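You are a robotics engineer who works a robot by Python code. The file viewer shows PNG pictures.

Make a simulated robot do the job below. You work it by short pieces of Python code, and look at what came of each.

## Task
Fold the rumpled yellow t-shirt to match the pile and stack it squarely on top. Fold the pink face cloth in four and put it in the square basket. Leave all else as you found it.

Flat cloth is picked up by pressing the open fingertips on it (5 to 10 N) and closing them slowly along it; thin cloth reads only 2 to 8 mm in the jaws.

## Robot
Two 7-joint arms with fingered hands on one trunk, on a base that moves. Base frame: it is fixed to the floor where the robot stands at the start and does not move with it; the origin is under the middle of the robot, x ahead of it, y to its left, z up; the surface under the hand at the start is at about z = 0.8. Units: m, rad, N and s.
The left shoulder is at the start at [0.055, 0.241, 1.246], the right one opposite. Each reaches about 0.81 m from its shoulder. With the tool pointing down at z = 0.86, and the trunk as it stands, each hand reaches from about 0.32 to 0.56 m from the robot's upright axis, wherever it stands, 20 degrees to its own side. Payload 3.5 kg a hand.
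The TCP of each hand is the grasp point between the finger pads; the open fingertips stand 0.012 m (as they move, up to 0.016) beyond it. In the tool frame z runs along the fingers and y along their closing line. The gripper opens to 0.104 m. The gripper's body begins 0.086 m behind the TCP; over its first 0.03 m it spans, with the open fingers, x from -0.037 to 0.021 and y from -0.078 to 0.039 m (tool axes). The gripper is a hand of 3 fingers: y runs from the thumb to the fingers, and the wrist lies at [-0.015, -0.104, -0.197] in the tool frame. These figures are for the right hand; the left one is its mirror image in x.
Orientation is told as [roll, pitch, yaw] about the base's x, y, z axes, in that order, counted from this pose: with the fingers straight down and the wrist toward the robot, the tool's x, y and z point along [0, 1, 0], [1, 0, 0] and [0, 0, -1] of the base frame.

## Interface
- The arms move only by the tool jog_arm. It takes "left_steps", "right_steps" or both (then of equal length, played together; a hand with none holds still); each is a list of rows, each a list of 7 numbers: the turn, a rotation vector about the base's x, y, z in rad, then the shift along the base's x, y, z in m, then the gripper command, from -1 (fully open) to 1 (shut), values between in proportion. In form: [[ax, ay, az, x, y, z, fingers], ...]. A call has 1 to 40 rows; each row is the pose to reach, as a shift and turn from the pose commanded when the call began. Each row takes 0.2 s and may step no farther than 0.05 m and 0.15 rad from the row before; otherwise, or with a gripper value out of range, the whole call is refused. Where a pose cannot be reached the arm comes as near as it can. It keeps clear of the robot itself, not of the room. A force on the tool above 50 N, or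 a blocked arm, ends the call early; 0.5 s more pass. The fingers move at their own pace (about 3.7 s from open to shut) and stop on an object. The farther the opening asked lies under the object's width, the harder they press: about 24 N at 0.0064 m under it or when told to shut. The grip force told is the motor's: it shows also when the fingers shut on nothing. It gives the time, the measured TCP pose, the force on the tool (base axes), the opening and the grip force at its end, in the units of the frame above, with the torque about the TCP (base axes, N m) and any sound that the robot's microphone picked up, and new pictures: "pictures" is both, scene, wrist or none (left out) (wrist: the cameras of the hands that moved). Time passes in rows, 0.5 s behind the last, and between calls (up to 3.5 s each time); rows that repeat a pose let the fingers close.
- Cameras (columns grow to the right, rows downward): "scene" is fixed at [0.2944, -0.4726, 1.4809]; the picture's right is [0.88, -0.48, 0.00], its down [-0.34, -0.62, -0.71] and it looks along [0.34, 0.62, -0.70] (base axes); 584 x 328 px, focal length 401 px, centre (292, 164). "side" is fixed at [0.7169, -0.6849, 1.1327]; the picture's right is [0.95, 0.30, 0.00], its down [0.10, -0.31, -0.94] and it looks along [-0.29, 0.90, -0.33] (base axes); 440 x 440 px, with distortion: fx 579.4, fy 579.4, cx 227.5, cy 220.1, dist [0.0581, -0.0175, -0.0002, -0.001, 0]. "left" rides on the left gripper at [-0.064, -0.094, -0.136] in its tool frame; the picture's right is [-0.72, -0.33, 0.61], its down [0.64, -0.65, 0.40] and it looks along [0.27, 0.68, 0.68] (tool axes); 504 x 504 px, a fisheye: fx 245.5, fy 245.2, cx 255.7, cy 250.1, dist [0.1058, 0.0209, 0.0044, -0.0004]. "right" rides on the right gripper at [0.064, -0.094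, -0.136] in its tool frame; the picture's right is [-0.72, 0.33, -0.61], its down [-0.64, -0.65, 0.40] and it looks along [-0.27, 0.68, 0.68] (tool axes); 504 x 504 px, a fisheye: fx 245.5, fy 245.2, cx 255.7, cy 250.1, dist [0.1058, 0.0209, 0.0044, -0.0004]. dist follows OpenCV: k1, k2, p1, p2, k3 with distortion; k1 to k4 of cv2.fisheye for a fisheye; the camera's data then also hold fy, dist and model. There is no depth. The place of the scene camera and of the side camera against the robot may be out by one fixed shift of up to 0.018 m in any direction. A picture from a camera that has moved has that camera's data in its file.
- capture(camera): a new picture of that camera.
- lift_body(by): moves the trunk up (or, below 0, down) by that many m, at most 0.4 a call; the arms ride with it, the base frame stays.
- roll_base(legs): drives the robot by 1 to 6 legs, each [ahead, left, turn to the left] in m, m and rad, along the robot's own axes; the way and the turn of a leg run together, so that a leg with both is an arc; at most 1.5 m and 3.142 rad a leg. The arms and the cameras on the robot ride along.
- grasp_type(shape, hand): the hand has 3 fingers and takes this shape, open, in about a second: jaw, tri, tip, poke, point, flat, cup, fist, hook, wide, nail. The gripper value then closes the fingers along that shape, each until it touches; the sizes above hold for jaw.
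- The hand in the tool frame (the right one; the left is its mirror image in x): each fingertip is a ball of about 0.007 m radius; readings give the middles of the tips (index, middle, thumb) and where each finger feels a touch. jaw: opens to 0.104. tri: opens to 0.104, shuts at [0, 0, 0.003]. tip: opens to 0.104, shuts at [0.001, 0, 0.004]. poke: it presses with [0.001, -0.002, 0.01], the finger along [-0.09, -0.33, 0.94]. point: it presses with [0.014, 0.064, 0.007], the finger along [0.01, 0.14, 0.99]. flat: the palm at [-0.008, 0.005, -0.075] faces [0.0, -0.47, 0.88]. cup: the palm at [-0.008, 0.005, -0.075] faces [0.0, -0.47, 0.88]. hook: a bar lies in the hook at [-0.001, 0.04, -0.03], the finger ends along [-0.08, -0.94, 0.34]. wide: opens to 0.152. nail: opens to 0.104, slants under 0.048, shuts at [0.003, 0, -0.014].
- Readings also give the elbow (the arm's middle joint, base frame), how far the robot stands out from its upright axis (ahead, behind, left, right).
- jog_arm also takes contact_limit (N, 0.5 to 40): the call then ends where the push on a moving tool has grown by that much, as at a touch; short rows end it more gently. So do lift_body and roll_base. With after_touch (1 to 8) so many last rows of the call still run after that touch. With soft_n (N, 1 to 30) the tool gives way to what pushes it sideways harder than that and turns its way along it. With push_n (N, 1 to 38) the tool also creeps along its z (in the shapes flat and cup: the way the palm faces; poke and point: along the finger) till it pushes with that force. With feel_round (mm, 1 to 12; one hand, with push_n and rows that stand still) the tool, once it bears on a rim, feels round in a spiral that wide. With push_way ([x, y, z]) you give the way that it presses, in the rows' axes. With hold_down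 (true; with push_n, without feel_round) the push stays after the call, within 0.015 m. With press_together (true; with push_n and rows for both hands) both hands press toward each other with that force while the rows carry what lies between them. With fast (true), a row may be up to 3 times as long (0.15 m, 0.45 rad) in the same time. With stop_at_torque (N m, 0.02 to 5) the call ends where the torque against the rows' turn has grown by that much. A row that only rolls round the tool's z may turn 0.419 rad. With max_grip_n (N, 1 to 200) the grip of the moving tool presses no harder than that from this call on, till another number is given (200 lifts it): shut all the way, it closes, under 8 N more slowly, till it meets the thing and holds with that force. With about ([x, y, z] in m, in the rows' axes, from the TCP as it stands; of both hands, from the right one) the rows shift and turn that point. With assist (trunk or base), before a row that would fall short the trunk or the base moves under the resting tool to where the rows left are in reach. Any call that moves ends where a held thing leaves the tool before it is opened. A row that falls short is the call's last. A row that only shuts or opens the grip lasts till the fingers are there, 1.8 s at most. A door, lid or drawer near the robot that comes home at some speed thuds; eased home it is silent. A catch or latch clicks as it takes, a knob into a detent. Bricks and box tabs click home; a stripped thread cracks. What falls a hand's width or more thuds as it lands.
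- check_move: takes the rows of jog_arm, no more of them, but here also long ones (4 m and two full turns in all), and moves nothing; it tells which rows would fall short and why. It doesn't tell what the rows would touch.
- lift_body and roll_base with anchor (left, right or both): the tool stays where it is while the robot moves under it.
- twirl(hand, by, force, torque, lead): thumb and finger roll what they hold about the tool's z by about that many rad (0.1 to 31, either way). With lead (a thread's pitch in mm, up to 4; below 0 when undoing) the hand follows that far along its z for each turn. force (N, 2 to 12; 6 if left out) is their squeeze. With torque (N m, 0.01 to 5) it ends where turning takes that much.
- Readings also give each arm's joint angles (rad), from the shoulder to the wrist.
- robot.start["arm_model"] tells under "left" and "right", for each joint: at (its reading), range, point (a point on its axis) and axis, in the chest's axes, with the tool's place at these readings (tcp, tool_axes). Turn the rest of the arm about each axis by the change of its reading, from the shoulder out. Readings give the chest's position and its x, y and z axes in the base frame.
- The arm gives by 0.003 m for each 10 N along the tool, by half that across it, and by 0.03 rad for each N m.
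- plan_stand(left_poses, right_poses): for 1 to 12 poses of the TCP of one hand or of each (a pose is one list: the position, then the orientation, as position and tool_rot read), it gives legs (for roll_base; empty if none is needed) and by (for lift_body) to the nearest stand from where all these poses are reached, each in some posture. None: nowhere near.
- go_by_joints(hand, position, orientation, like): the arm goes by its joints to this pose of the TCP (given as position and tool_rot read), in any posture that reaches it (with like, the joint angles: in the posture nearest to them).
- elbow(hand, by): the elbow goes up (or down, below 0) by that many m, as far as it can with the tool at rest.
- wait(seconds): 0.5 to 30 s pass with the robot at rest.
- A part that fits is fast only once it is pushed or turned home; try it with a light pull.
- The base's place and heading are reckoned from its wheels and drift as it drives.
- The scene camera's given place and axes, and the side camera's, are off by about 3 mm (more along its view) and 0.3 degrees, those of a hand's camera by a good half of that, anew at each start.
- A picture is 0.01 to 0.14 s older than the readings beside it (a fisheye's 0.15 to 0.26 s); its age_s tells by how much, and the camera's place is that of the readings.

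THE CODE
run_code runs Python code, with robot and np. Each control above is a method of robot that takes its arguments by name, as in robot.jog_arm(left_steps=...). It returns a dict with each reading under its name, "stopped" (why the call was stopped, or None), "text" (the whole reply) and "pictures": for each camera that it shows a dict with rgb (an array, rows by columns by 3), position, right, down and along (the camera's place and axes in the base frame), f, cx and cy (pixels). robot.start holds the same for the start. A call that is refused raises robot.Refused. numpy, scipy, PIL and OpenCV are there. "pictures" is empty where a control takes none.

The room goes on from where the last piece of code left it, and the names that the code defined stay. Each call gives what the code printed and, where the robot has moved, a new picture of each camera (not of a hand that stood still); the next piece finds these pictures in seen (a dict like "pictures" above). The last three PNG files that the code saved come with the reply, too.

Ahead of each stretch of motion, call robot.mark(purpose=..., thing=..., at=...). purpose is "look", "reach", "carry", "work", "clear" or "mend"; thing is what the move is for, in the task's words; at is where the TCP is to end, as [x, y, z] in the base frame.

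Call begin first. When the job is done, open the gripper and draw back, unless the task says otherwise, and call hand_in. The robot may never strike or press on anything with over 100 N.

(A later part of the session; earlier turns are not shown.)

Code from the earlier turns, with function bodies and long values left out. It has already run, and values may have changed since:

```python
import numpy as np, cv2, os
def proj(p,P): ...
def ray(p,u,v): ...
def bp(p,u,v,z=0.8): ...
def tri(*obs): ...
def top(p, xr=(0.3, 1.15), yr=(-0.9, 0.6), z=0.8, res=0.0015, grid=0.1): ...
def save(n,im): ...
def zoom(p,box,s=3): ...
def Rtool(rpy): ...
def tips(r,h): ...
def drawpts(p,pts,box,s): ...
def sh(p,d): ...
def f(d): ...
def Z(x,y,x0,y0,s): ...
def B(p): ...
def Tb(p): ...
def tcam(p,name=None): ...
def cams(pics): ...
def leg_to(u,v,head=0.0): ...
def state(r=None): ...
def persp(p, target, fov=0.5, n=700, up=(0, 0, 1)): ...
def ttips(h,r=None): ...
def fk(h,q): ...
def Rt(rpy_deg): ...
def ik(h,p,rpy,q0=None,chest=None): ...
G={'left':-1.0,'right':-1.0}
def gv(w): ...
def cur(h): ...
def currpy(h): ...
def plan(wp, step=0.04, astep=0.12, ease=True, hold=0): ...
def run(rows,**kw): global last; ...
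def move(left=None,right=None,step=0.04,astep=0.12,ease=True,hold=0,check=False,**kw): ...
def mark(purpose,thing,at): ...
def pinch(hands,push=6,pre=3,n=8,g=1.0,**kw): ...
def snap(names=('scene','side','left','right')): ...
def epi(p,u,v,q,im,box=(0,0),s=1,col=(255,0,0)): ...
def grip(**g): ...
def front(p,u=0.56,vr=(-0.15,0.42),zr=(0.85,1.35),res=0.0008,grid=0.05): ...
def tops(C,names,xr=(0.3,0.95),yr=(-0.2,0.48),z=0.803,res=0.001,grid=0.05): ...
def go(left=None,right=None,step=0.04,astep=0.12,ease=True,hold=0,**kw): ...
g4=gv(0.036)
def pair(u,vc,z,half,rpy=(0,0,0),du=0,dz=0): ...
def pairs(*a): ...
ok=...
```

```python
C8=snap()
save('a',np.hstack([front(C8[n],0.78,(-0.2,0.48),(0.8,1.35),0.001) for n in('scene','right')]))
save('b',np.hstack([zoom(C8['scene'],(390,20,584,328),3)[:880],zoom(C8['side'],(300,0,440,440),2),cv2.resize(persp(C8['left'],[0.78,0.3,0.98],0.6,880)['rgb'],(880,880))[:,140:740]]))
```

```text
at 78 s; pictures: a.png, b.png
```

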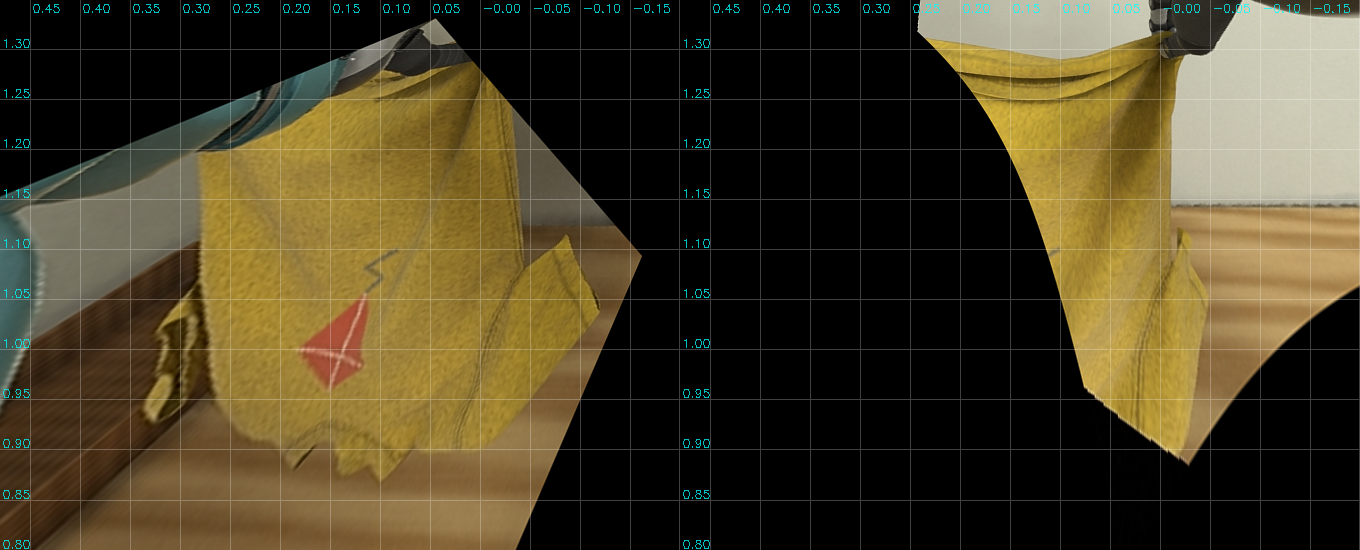

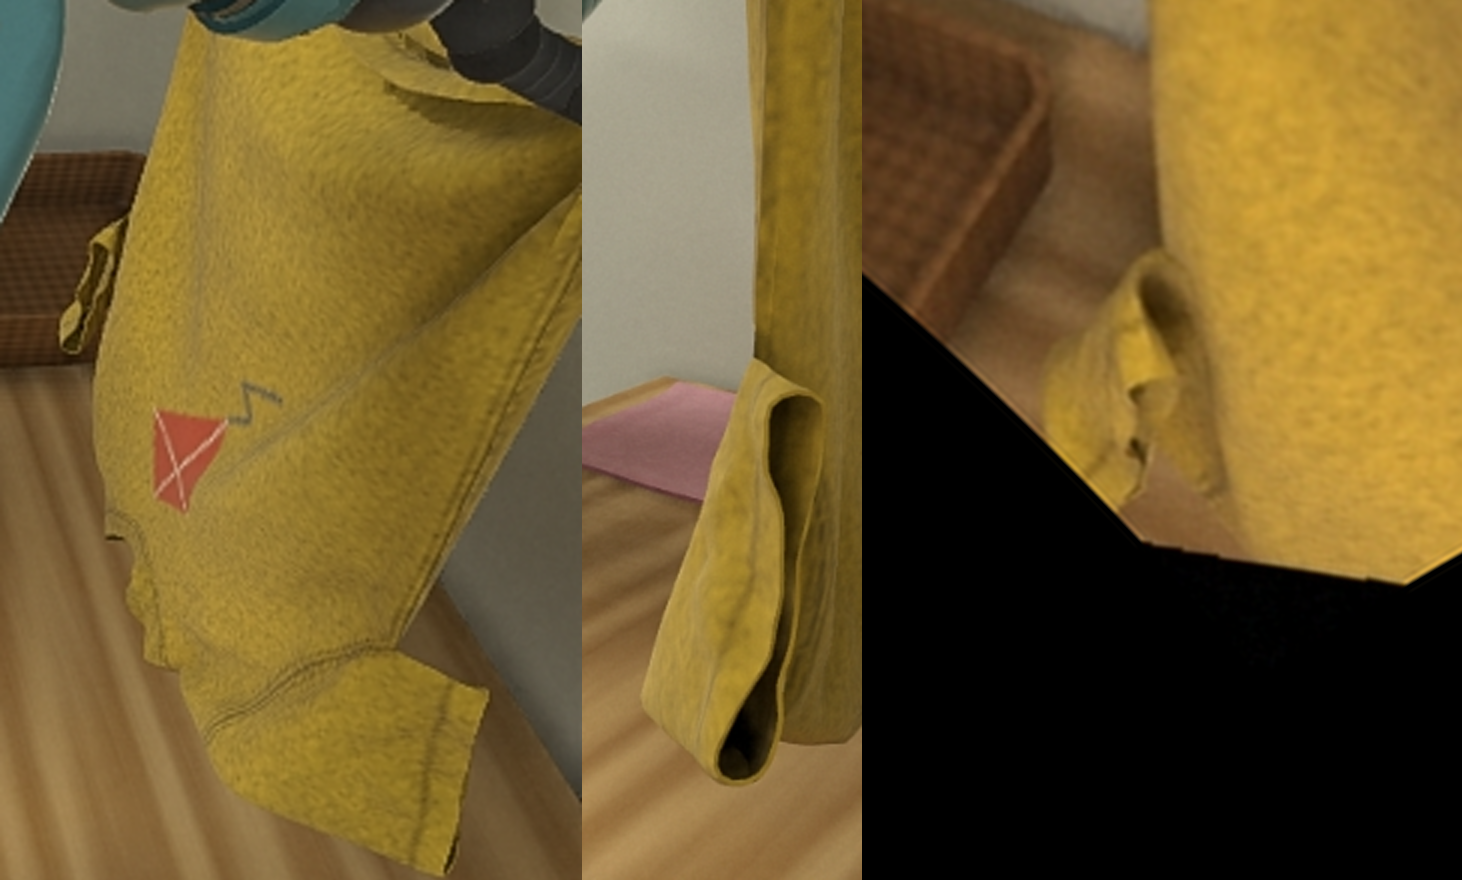

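```python
mark('work','yellow t-shirt',[0.395,-0.014,0.825])
ok=go(**pairs((0.845,0.175,1.28,0.149,(0,-42,0)),(0.815,0.165,1.21,0.149,(0,-35,0)),(0.70,0.148,1.09,0.149,(0,-20,0)),(0.55,0.138,0.94,0.149,(0,-5,0)),(0.44,0.135,0.845,0.149,(0,0,0)),(0.395,0.135,0.822,0.149,(0,0,0))),step=0.025)
if ok:
    state();C9=snap();save('a',tops(C9,('scene','side')));save('b',tops(C9,('left','right')))
```

```text
left uvz [0.3949 0.2842 0.8216] rpy [-0.2 -0.1  0.1] F [0.2 0.1 0.2] w 0.0074 g 24.0 elb [0.095 0.498 0.994] q [-0.087, 0.642, -0.581, 2.313, -0.07, -1.312, 0.857]
right uvz [ 0.3946 -0.0142  0.8215] rpy [ 0.   0.  -0.2] F [0.1 0.4 0.1] w 0.0019 g 23.9 elb [ 0.176 -0.281  0.979] q [0.265, 0.531, -1.051, 2.218, -0.178, -1.543, 1.127]
base [0.0609 0.0891] 0.03 chest [0.097 0.09  1.247] t 84.6 stopped None
at 85 s; pictures: scene, right, left, side, a.png, b.png
```

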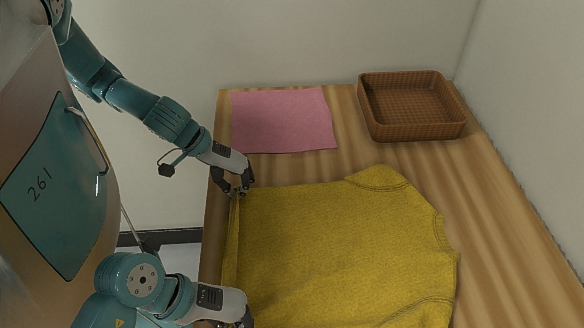

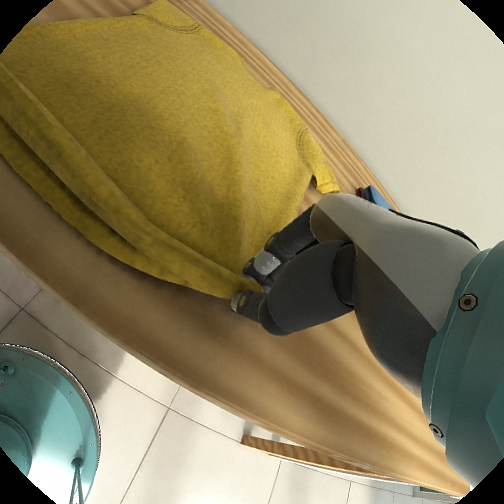

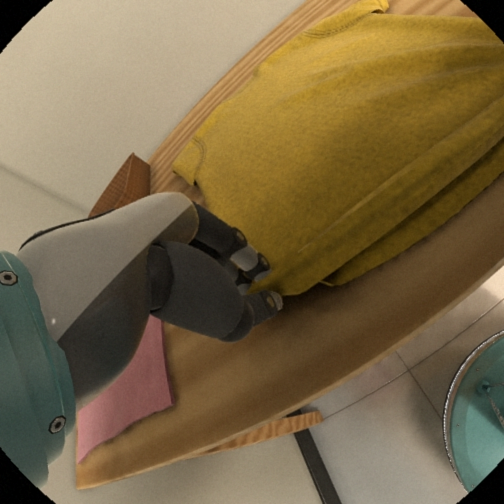

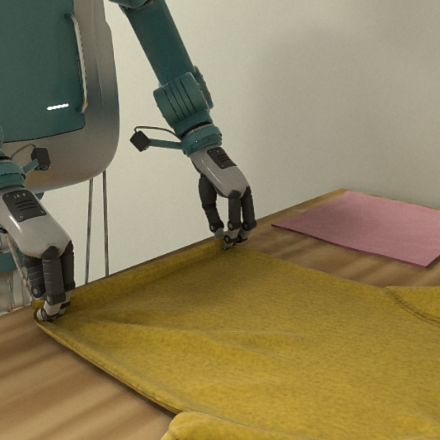

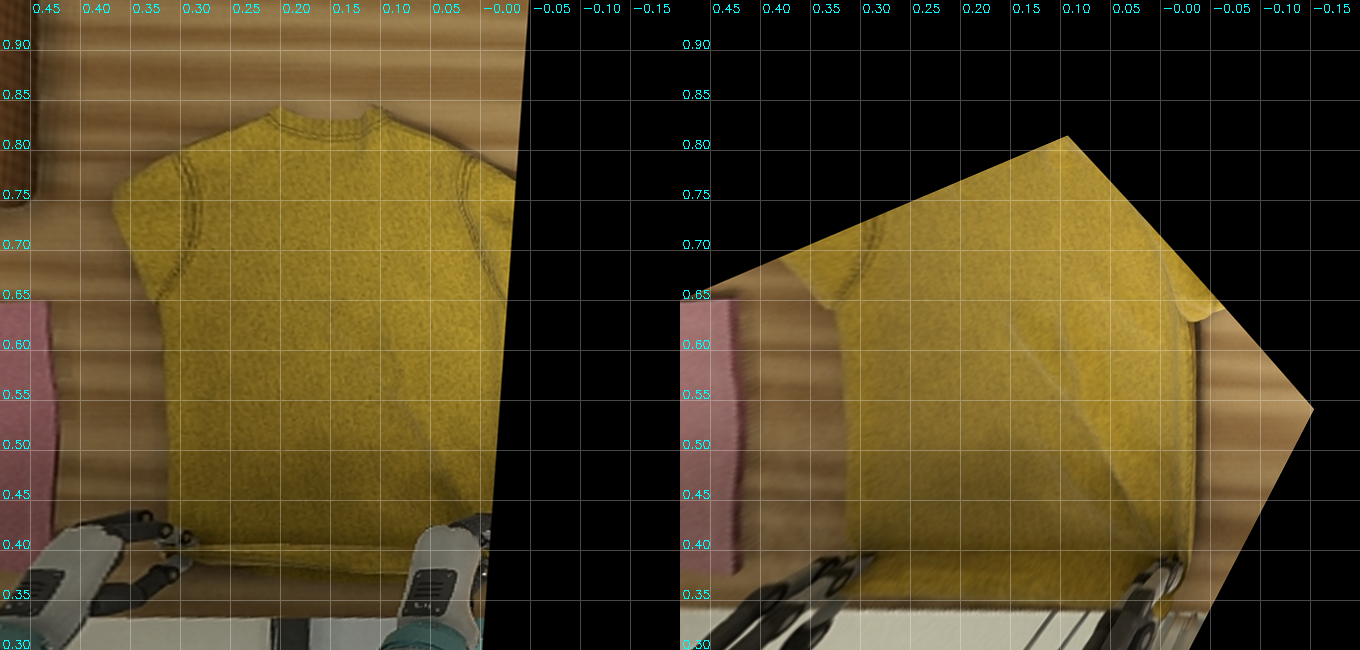

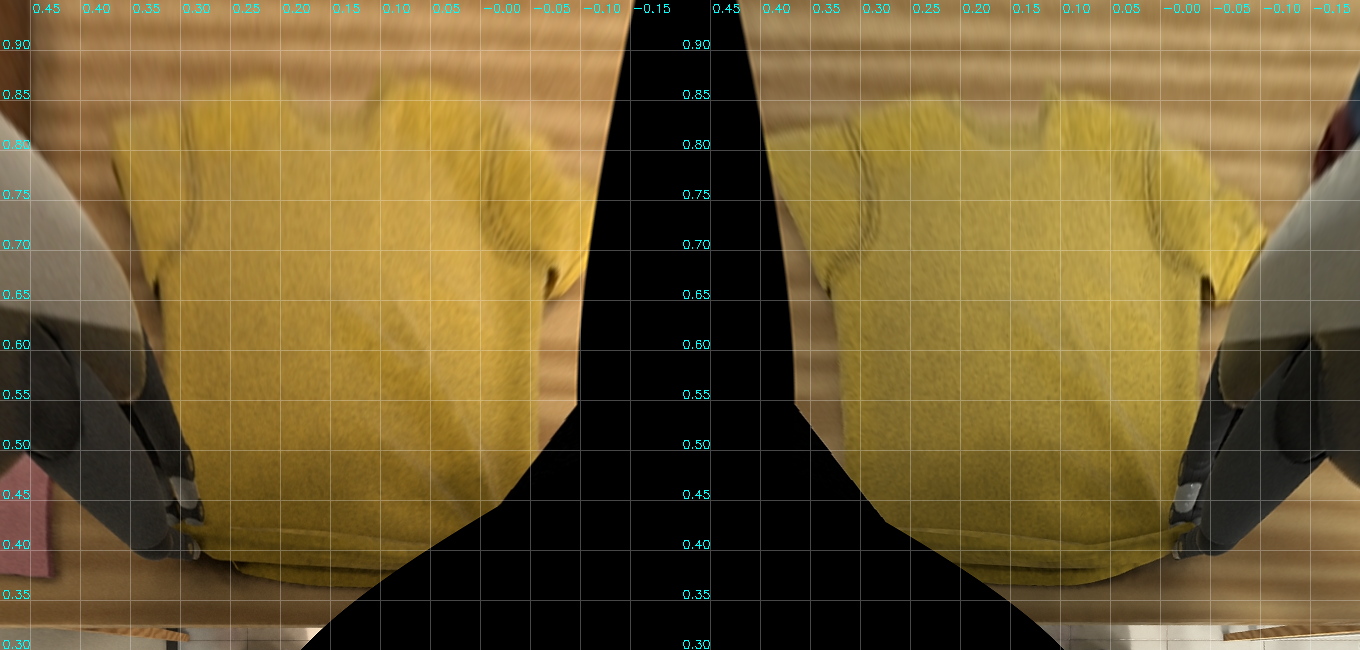

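```python
mark('clear','yellow t-shirt',[0.395,-0.014,0.86])
g3=gv(0.026)
grip(left=g4,right=g3)
wl=[([0.40,0.29,0.87],[0,0,0],None),([0.50,0.33,0.96],[0,-5,0],None),([0.66,0.345,0.985],[0,-10,0],None)]
wr=[([0.40,-0.014,0.87],[0,0,5],None),([0.41,0.10,0.96],[0,0,45],None),([0.39,0.24,0.985],[0,0,80],None)]
print(ik('right',*wr[-1][:2]))
mark('reach','yellow t-shirt left side',[0.385,0.305,0.815])
ok=go(left=wl,right=wr,step=0.04,astep=0.14)
if ok:
    state();C10=snap();save('a',tops(C10,('scene','side')));save('b',tops(C10,('left','right')))
```

```text
(array([ 0.86, -0.09, -1.05,  1.84,  0.75, -1.54,  0.03]), 0.0001, array([ 0.333, -0.1  ,  1.039]), array([0.387, 0.135, 1.182]))
left uvz [0.6601 0.3448 0.9855] rpy [-0.1 -9.7 -0.1] F [-1.  -0.4 -0.4] w 0.0353 g 0.0 elb [0.295 0.471 1.044] q [0.726, 0.524, -0.426, 1.751, 0.391, -1.354, 0.468]
right uvz [0.3902 0.2399 0.985 ] rpy [-0.3  0.1 80.3] F [0.1 2.8 1.4] w 0.0267 g 0.0 elb [ 0.355 -0.116  1.062] q [0.974, -0.028, -1.15, 1.84, 0.834, -1.443, 0.117]
base [0.0608 0.0891] 0.03 chest [0.097 0.09  1.247] t 89.2 stopped None
at 89 s; pictures: scene, right, left, side, a.png, b.png
```

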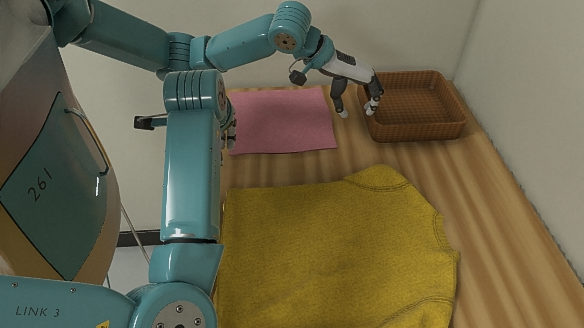

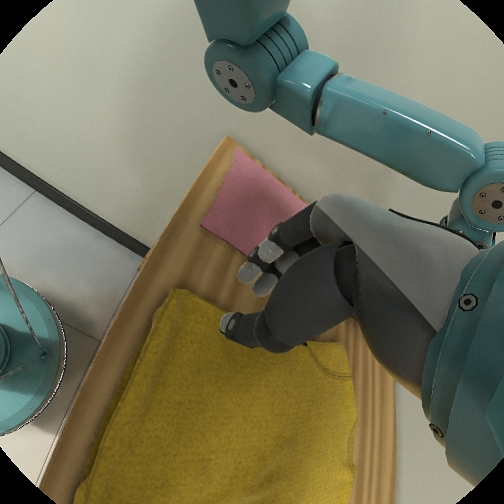

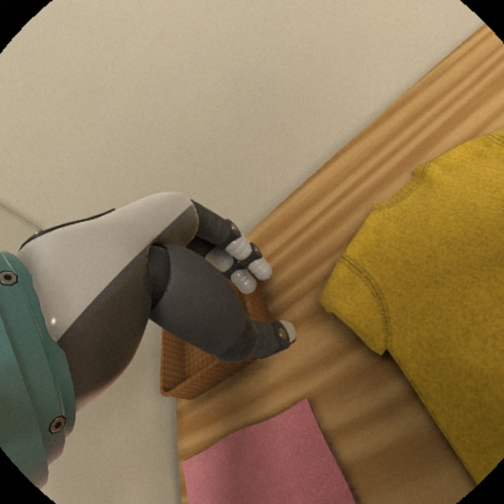

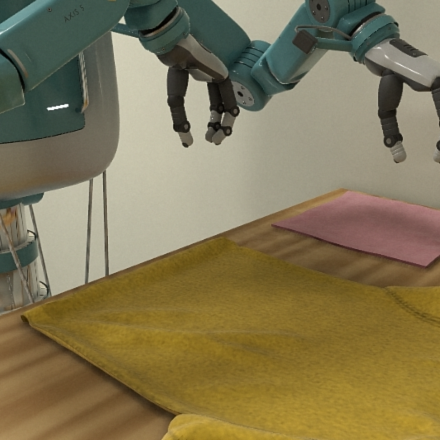

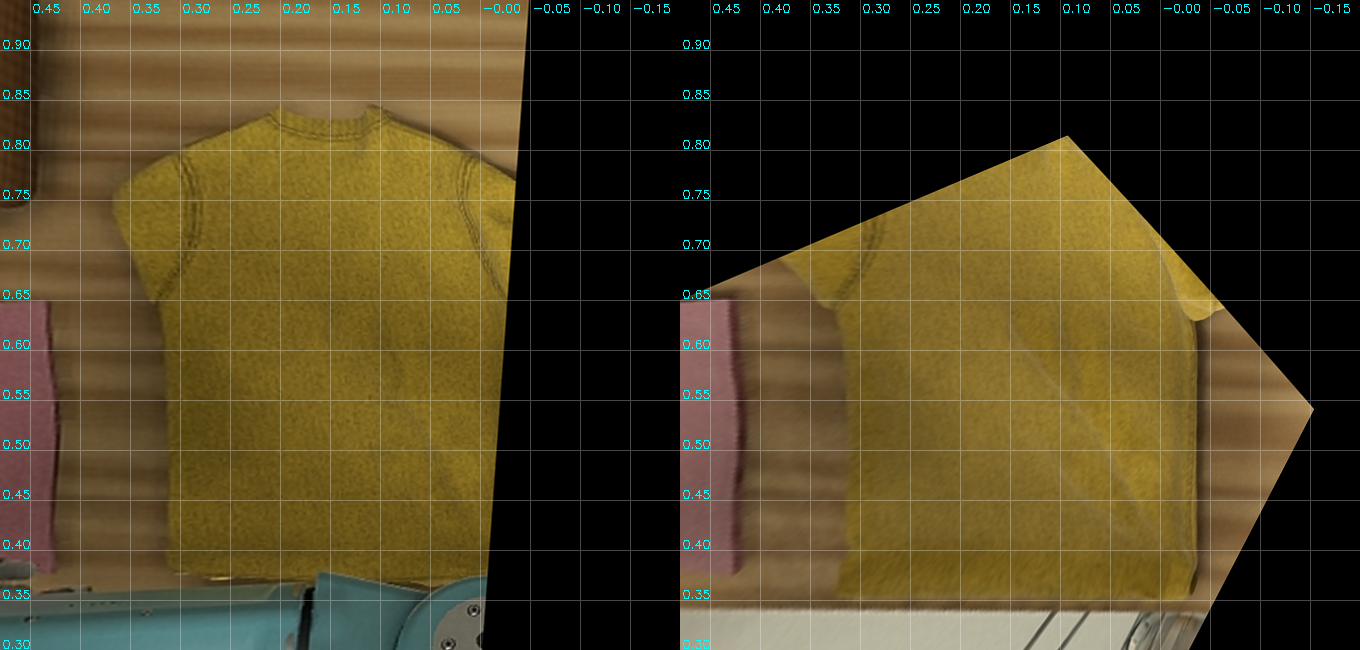

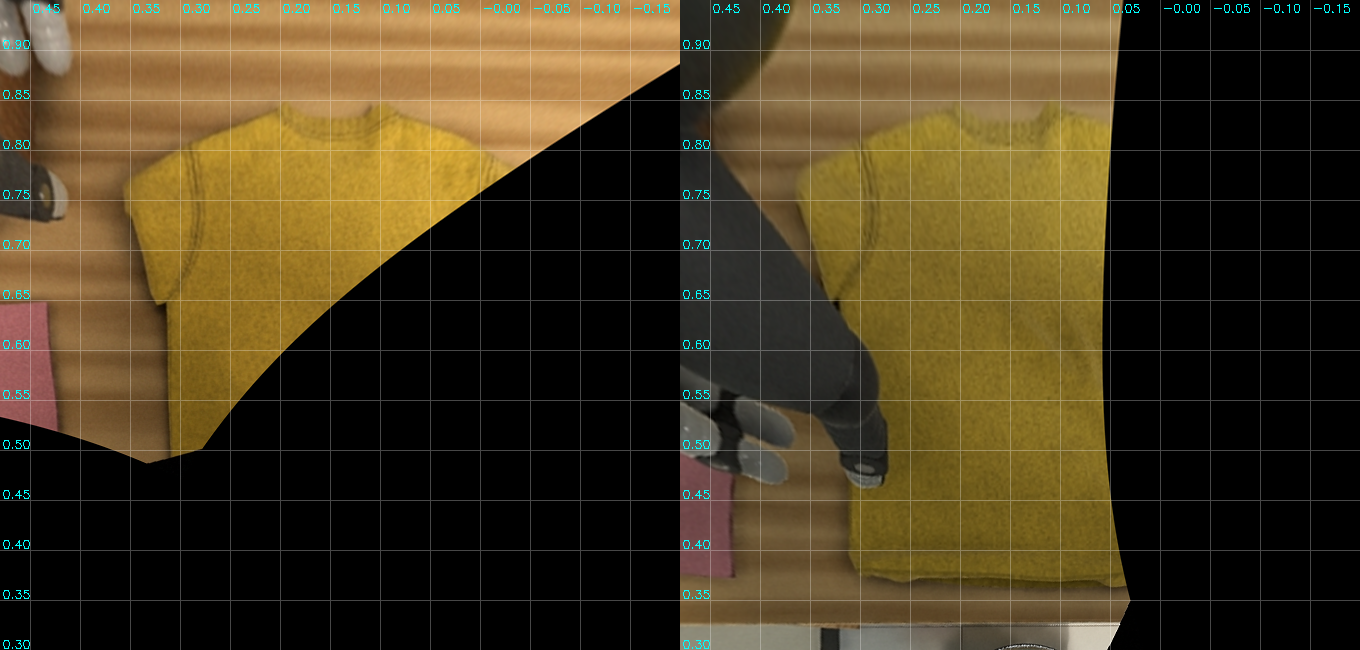

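```python
last=robot.lift_body(by=-0.1);state();print(last['chest axes'],last['trunk travel left (down, up)'])
C11=snap()
save('a',np.hstack([top(C11[n],(0.62,0.87),(0.18,0.43),0.812,0.0005,0.025) for n in('scene','left')]+[top(C10['left'],(0.62,0.87),(0.18,0.43),0.812,0.0005,0.025)]))
save('b',np.hstack([top(C11[n],(0.3,0.55),(0.15,0.40),0.804,0.0005,0.025) for n in('scene','right')]+[top(C10['right'],(0.3,0.55),(0.15,0.40),0.804,0.0005,0.025)]))
```

```text
left uvz [0.6599 0.3452 0.887 ] rpy [ -0.1 -10.   -0.1] F [-0.7 -0.2 -0.1] w 0.0353 g 0.0 elb [0.304 0.461 0.92 ] q [0.695, 0.473, -0.302, 1.888, 0.335, -1.44, 0.408]
right uvz [0.39   0.2399 0.8865] rpy [-0.3 -0.1 80.2] F [-0.3  3.1  1.2] w 0.0267 g 0.0 elb [ 0.373 -0.11   0.948] q [1.002, -0.045, -1.161, 1.932, 0.77, -1.506, 0.175]
base [0.0608 0.0891] 0.03 chest [0.126 0.09  1.148] t 90.9 stopped None
[[0.8952, -0.4083, -0.1784], [0.415, 0.9098, 0.0001], [0.1623, -0.0741, 0.984]] [-0.241, 0.513]
at 91 s; pictures: scene, right, left, side, a.png, b.png
```

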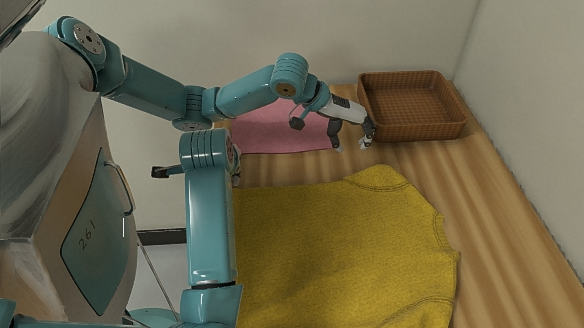

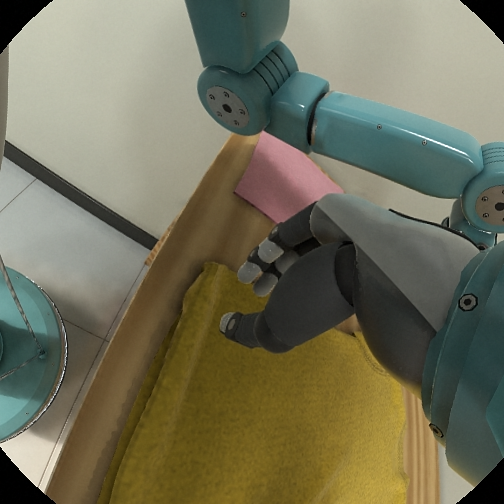

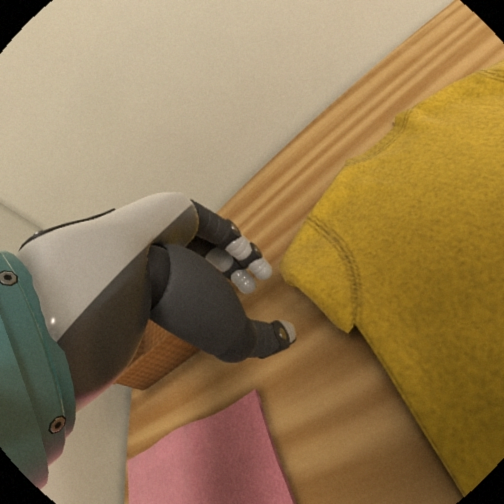

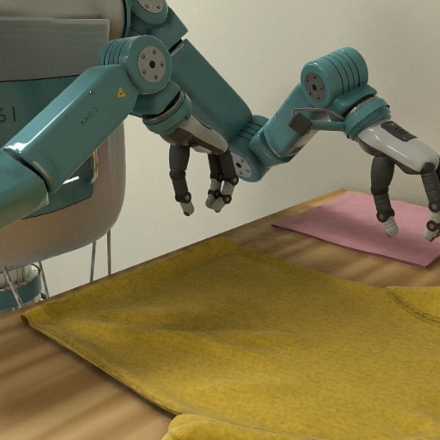

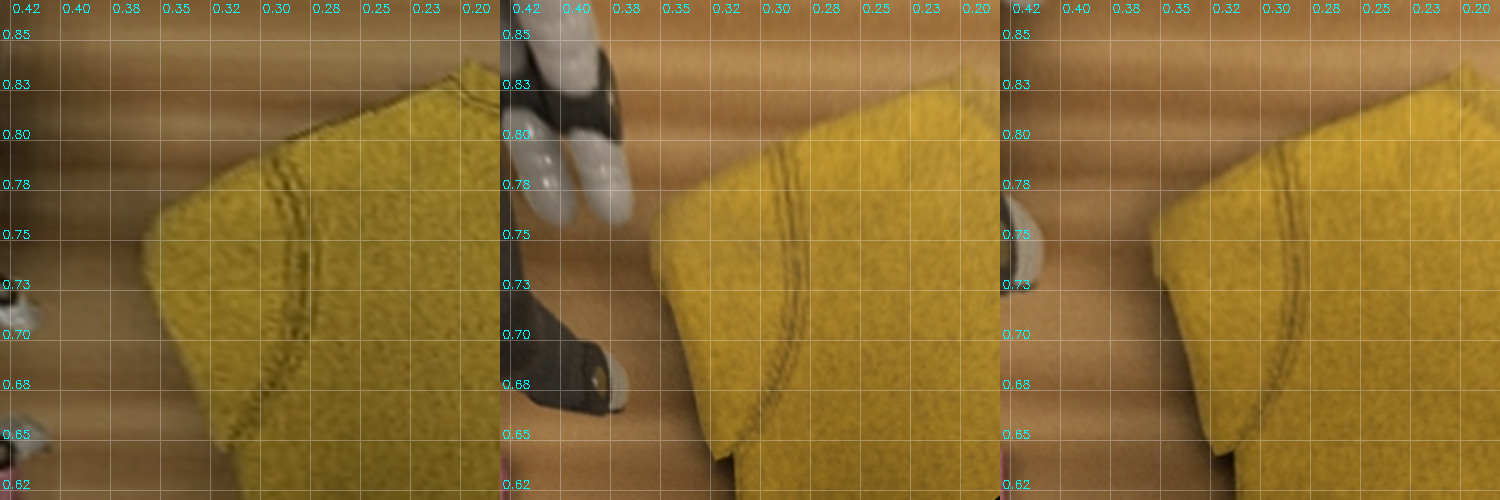

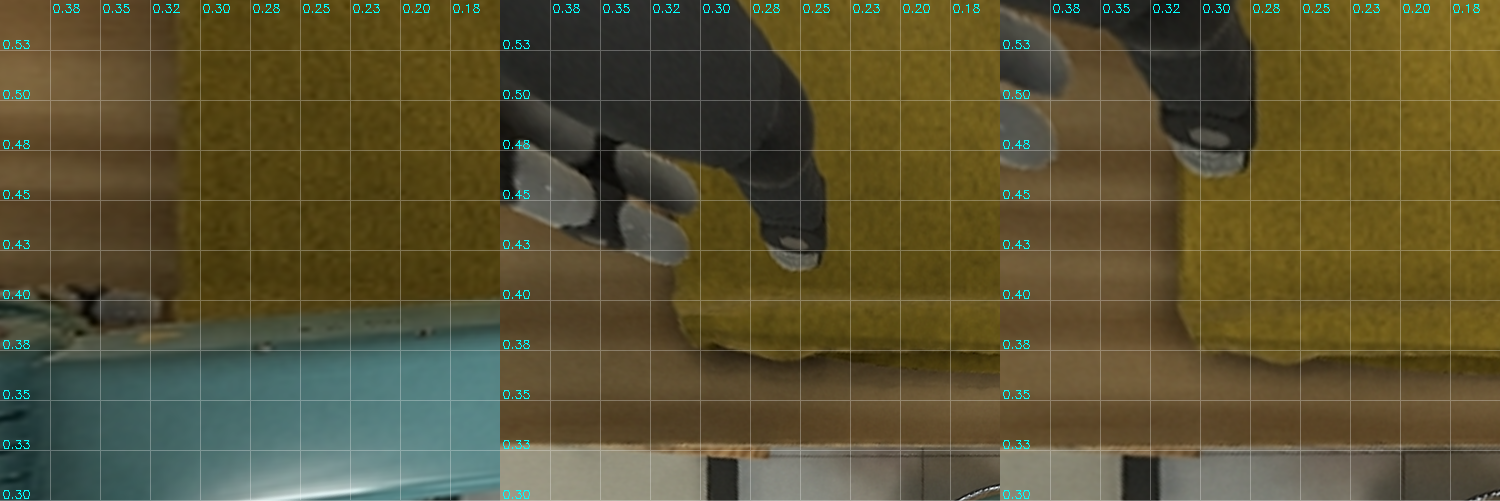

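```python
save('a',zoom(C11['side'],(0,210,280,370),5))
save('b',np.hstack([persp(C11['right'],[0.385,0.22,0.81],1.0,750)['rgb'],persp(C11['left'],[0.71,0.33,0.81],0.7,750)['rgb']]))
save('c',np.hstack([zoom(C10['scene'],(200,170,280,328),5),zoom(C11['side'],(140,380,300,440),5).repeat(1,0)[:790] if False else cv2.copyMakeBorder(zoom(C11['side'],(140,380,300,440),5),0,490,0,0,0)]))
```

```text
at 91 s; pictures: a.png, b.png, c.png
```

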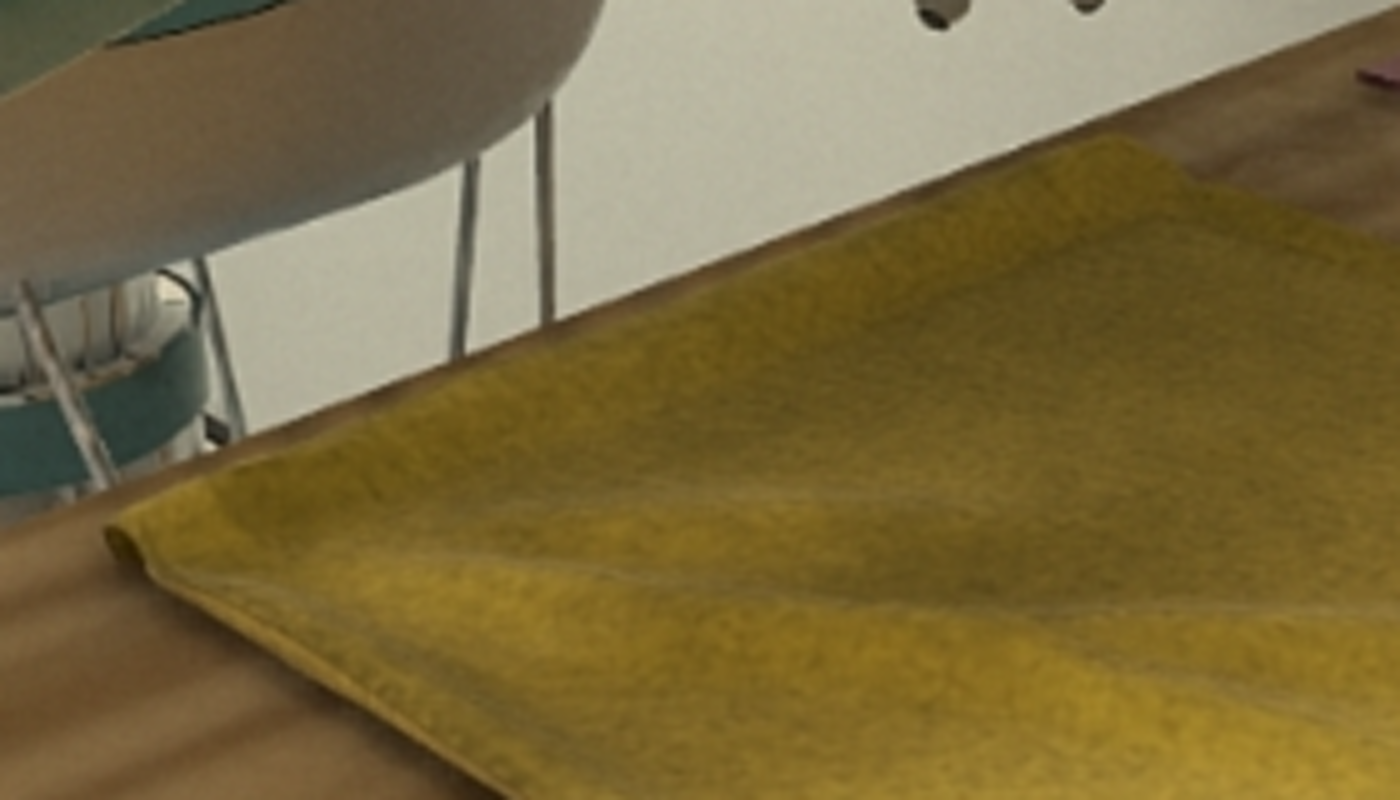

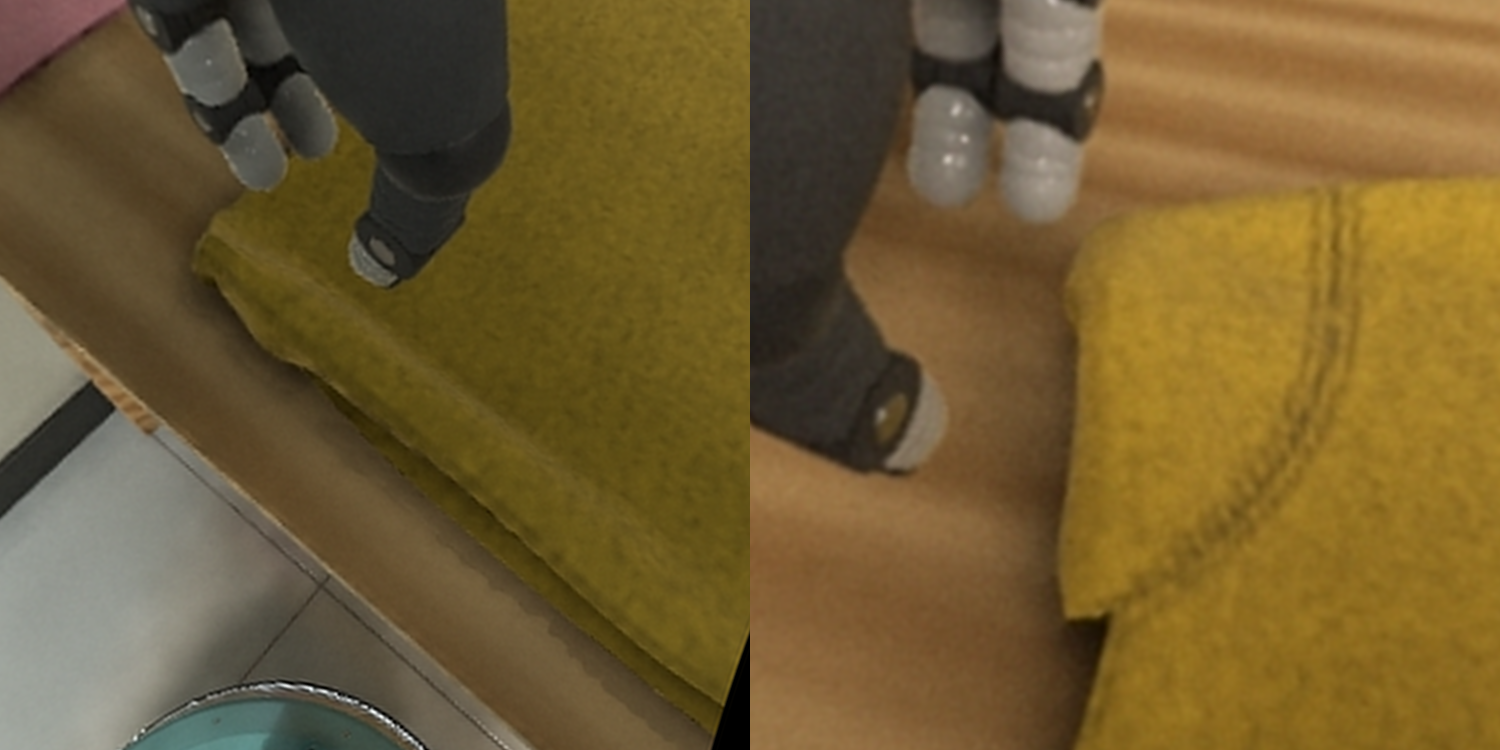

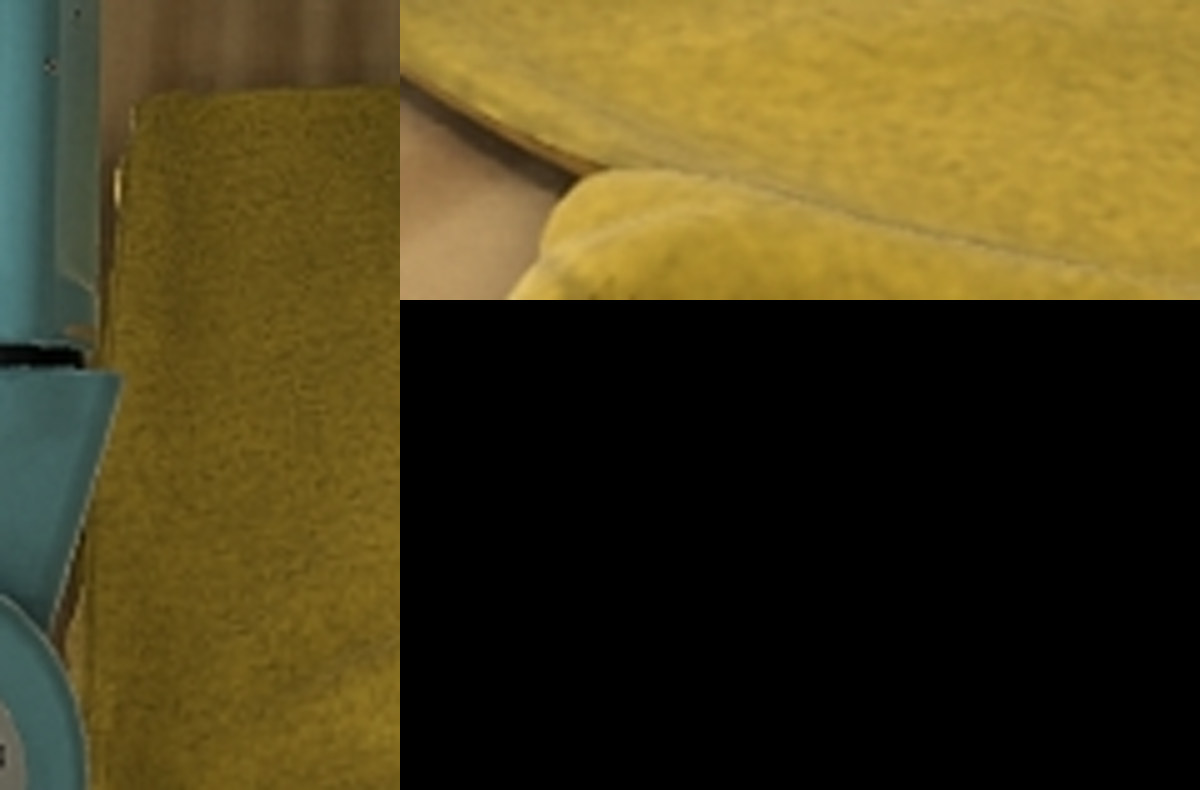

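```python
def Rxz(rx,yaw,ry=0): return Rt([rx,0,0])@Rt([0,ry,0])@Rt([0,0,yaw])
wl=[([0.72,0.342,0.865],[0,0,-45],None),([0.733,0.341,0.835],[0,0,-60],None),([0.733,0.341,0.819],[0,0,-60],None)]
wr=[([0.405,0.29,0.86],[0,0,85],None),([0.408,0.298,0.832],[0,0,85],None),([0.408,0.298,0.816],[0,0,85],None)]
ok=go(left=wl,right=wr,step=0.02)
state();print(ttips('left'),ttips('right'))
```

```text
left uvz [0.733  0.3408 0.8171] rpy [  0.5   0.1 -60. ] F [2.2 2.2 2.1] w 0.0353 g 0.1 elb [0.414 0.413 1.029] q [1.255, 0.318, -0.431, 0.595, 1.103, -1.311, -1.15]
right uvz [0.4088 0.2983 0.8143] rpy [ 0.1  0.2 84.6] F [-0.3  3.5  1.5] w 0.0267 g 0.1 elb [ 0.407 -0.086  1.004] q [1.255, -0.119, -1.534, 1.546, 0.967, -1.014, 0.185]
base [0.0608 0.0891] 0.03 chest [0.126 0.09  1.148] t 93.8 stopped None
[[0.73975657 0.31591092 0.81309077]
 [0.75439426 0.32516737 0.81264789]
 [0.71942527 0.36294531 0.81324567]] [[0.40497988 0.31842311 0.81053264]
 [0.42132524 0.31707852 0.81019904]
 [0.40703739 0.27745187 0.81158323]]
at 94 s; pictures: scene, right, left, side
```

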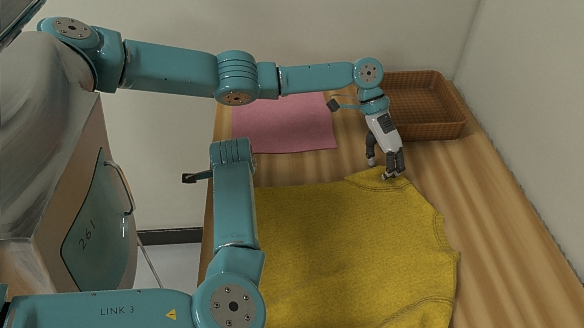

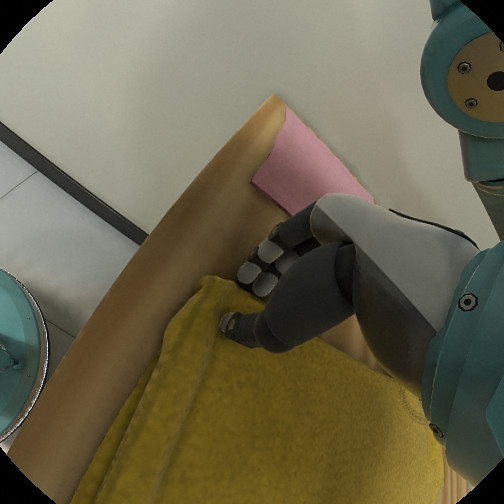

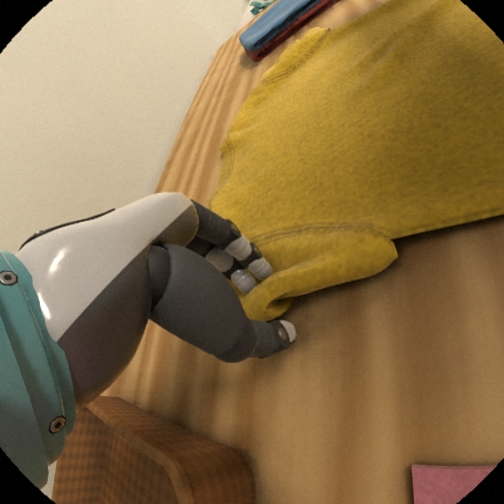

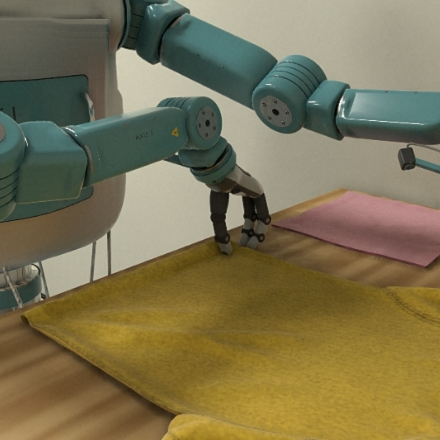

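```python
def pinch2(shifts,push=5,pre=3,n=7,post=3,**kw):
    rows={}
    for h,d in shifts.items():
        fr=[0]*pre+list(np.linspace(0,1,n+1)[1:])+[1]*post
        rows[h+'_steps']=[[0,0,0,*B(np.array(d)*f).tolist(),float(G[h]+(1-G[h])*f)] for f in fr]
    return run(rows,push_n=push,**kw)
pinch2({'left':[0.006,-0.0104,0],'right':[-0.001,-0.011,0]});state();print(ttips('left'),ttips('right'))
wl=[([0.739,0.315,0.855],Rxz(0,-60),None),([0.738,0.26,0.882],Rxz(5,-58),None),([0.737,0.205,0.865],Rxz(10,-55),None),([0.736,0.178,0.833],Rxz(14,-52),None)]
wr=[([0.408,0.277,0.838],Rxz(3,85),None),([0.408,0.247,0.852],Rxz(12,85),None),([0.408,0.215,0.843],Rxz(22,85),None),([0.408,0.197,0.828],Rxz(30,85),None)]
move(left=wl,right=wr,step=0.015,check=True)
```

```text
>> right_touch: [[0.0079, 0.0111, 0.0106], -, -]
left uvz [0.7391 0.3301 0.8144] rpy [  0.6   0.  -59.9] F [2.4 2.2 5.5] w 0.0084 g 24.2 elb [0.422 0.401 1.038] q [1.295, 0.276, -0.435, 0.499, 1.096, -1.276, -1.185]
right uvz [0.4057 0.2883 0.8113] rpy [ 0.3 -0.1 85.3] F [-1.1  4.2  6.1] w 0.0071 g 23.5 elb [ 0.407 -0.097  1.   ] q [1.244, -0.082, -1.536, 1.587, 0.963, -1.007, 0.18]
base [0.0608 0.0891] 0.03 chest [0.126 0.09  1.148] t 97.1 stopped None
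[[0.73697093 0.31720933 0.81101617]
 [0.75313259 0.32819744 0.81181113]
 [0.73439492 0.33317005 0.81337405]] [[0.40214468 0.29922125 0.80804325]
 [0.417556   0.29383741 0.80825604]
 [0.40559786 0.28608548 0.81199509]]
16 rows; every row is in reach
left fingertips at the last pose, as now bent (base frame): [[0.742, -0.153, 0.825], [0.756, -0.148, 0.828], [0.741, -0.138, 0.83]]
right fingertips at the last pose, as now bent (base frame): [[0.455, 0.02, 0.829], [0.467, 0.009, 0.826], [0.453, 0.006, 0.824]]
at 98 s; pictures: scene, right, left, side
```

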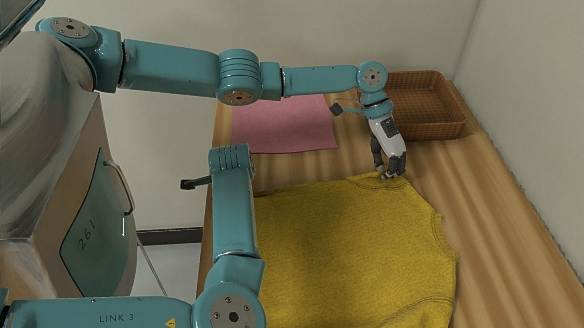

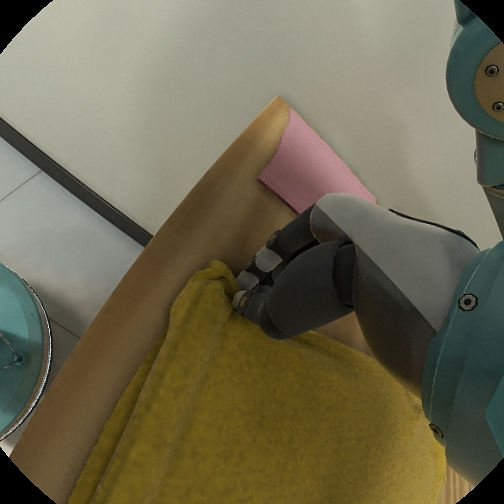

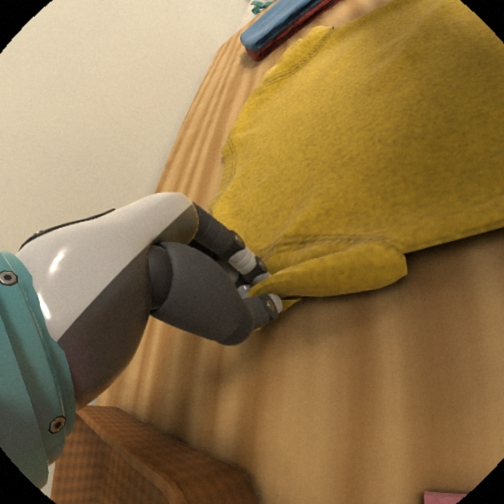

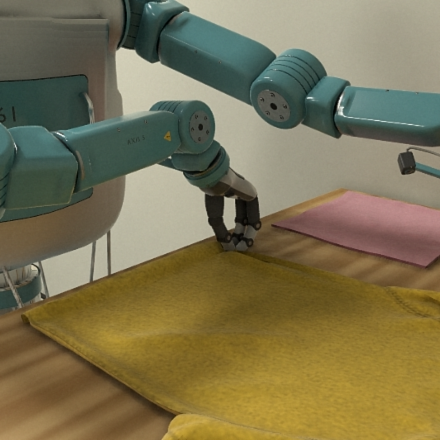

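```python
mark('work','yellow t-shirt left side',wl[-1][0])
ok=go(left=wl,right=wr,step=0.015,astep=0.08)
if ok:
    state();C12=snap();save('a',tops(C12,('scene','side')));save('b',tops(C12,('left','right'),z=0.808))
```

```text
left uvz [0.7354 0.1785 0.8301] rpy [  8.3  11.1 -51.4] F [2.  1.  2.1] w 0.0006 g 23.8 elb [0.425 0.322 1.025] q [1.272, 0.033, -0.675, 0.777, 0.709, -1.264, -0.531]
right uvz [0.4098 0.1956 0.8265] rpy [  3.1 -29.7  83.6] F [-0.1  4.1  1. ] w 0.0006 g 23.5 elb [ 0.358 -0.268  0.962] q [1.035, 0.492, -1.482, 1.97, 1.025, -0.412, -0.093]
base [0.0608 0.0891] 0.03 chest [0.127 0.09  1.148] t 101.3 stopped None
at 101 s; pictures: scene, right, left, side, a.png, b.png
```

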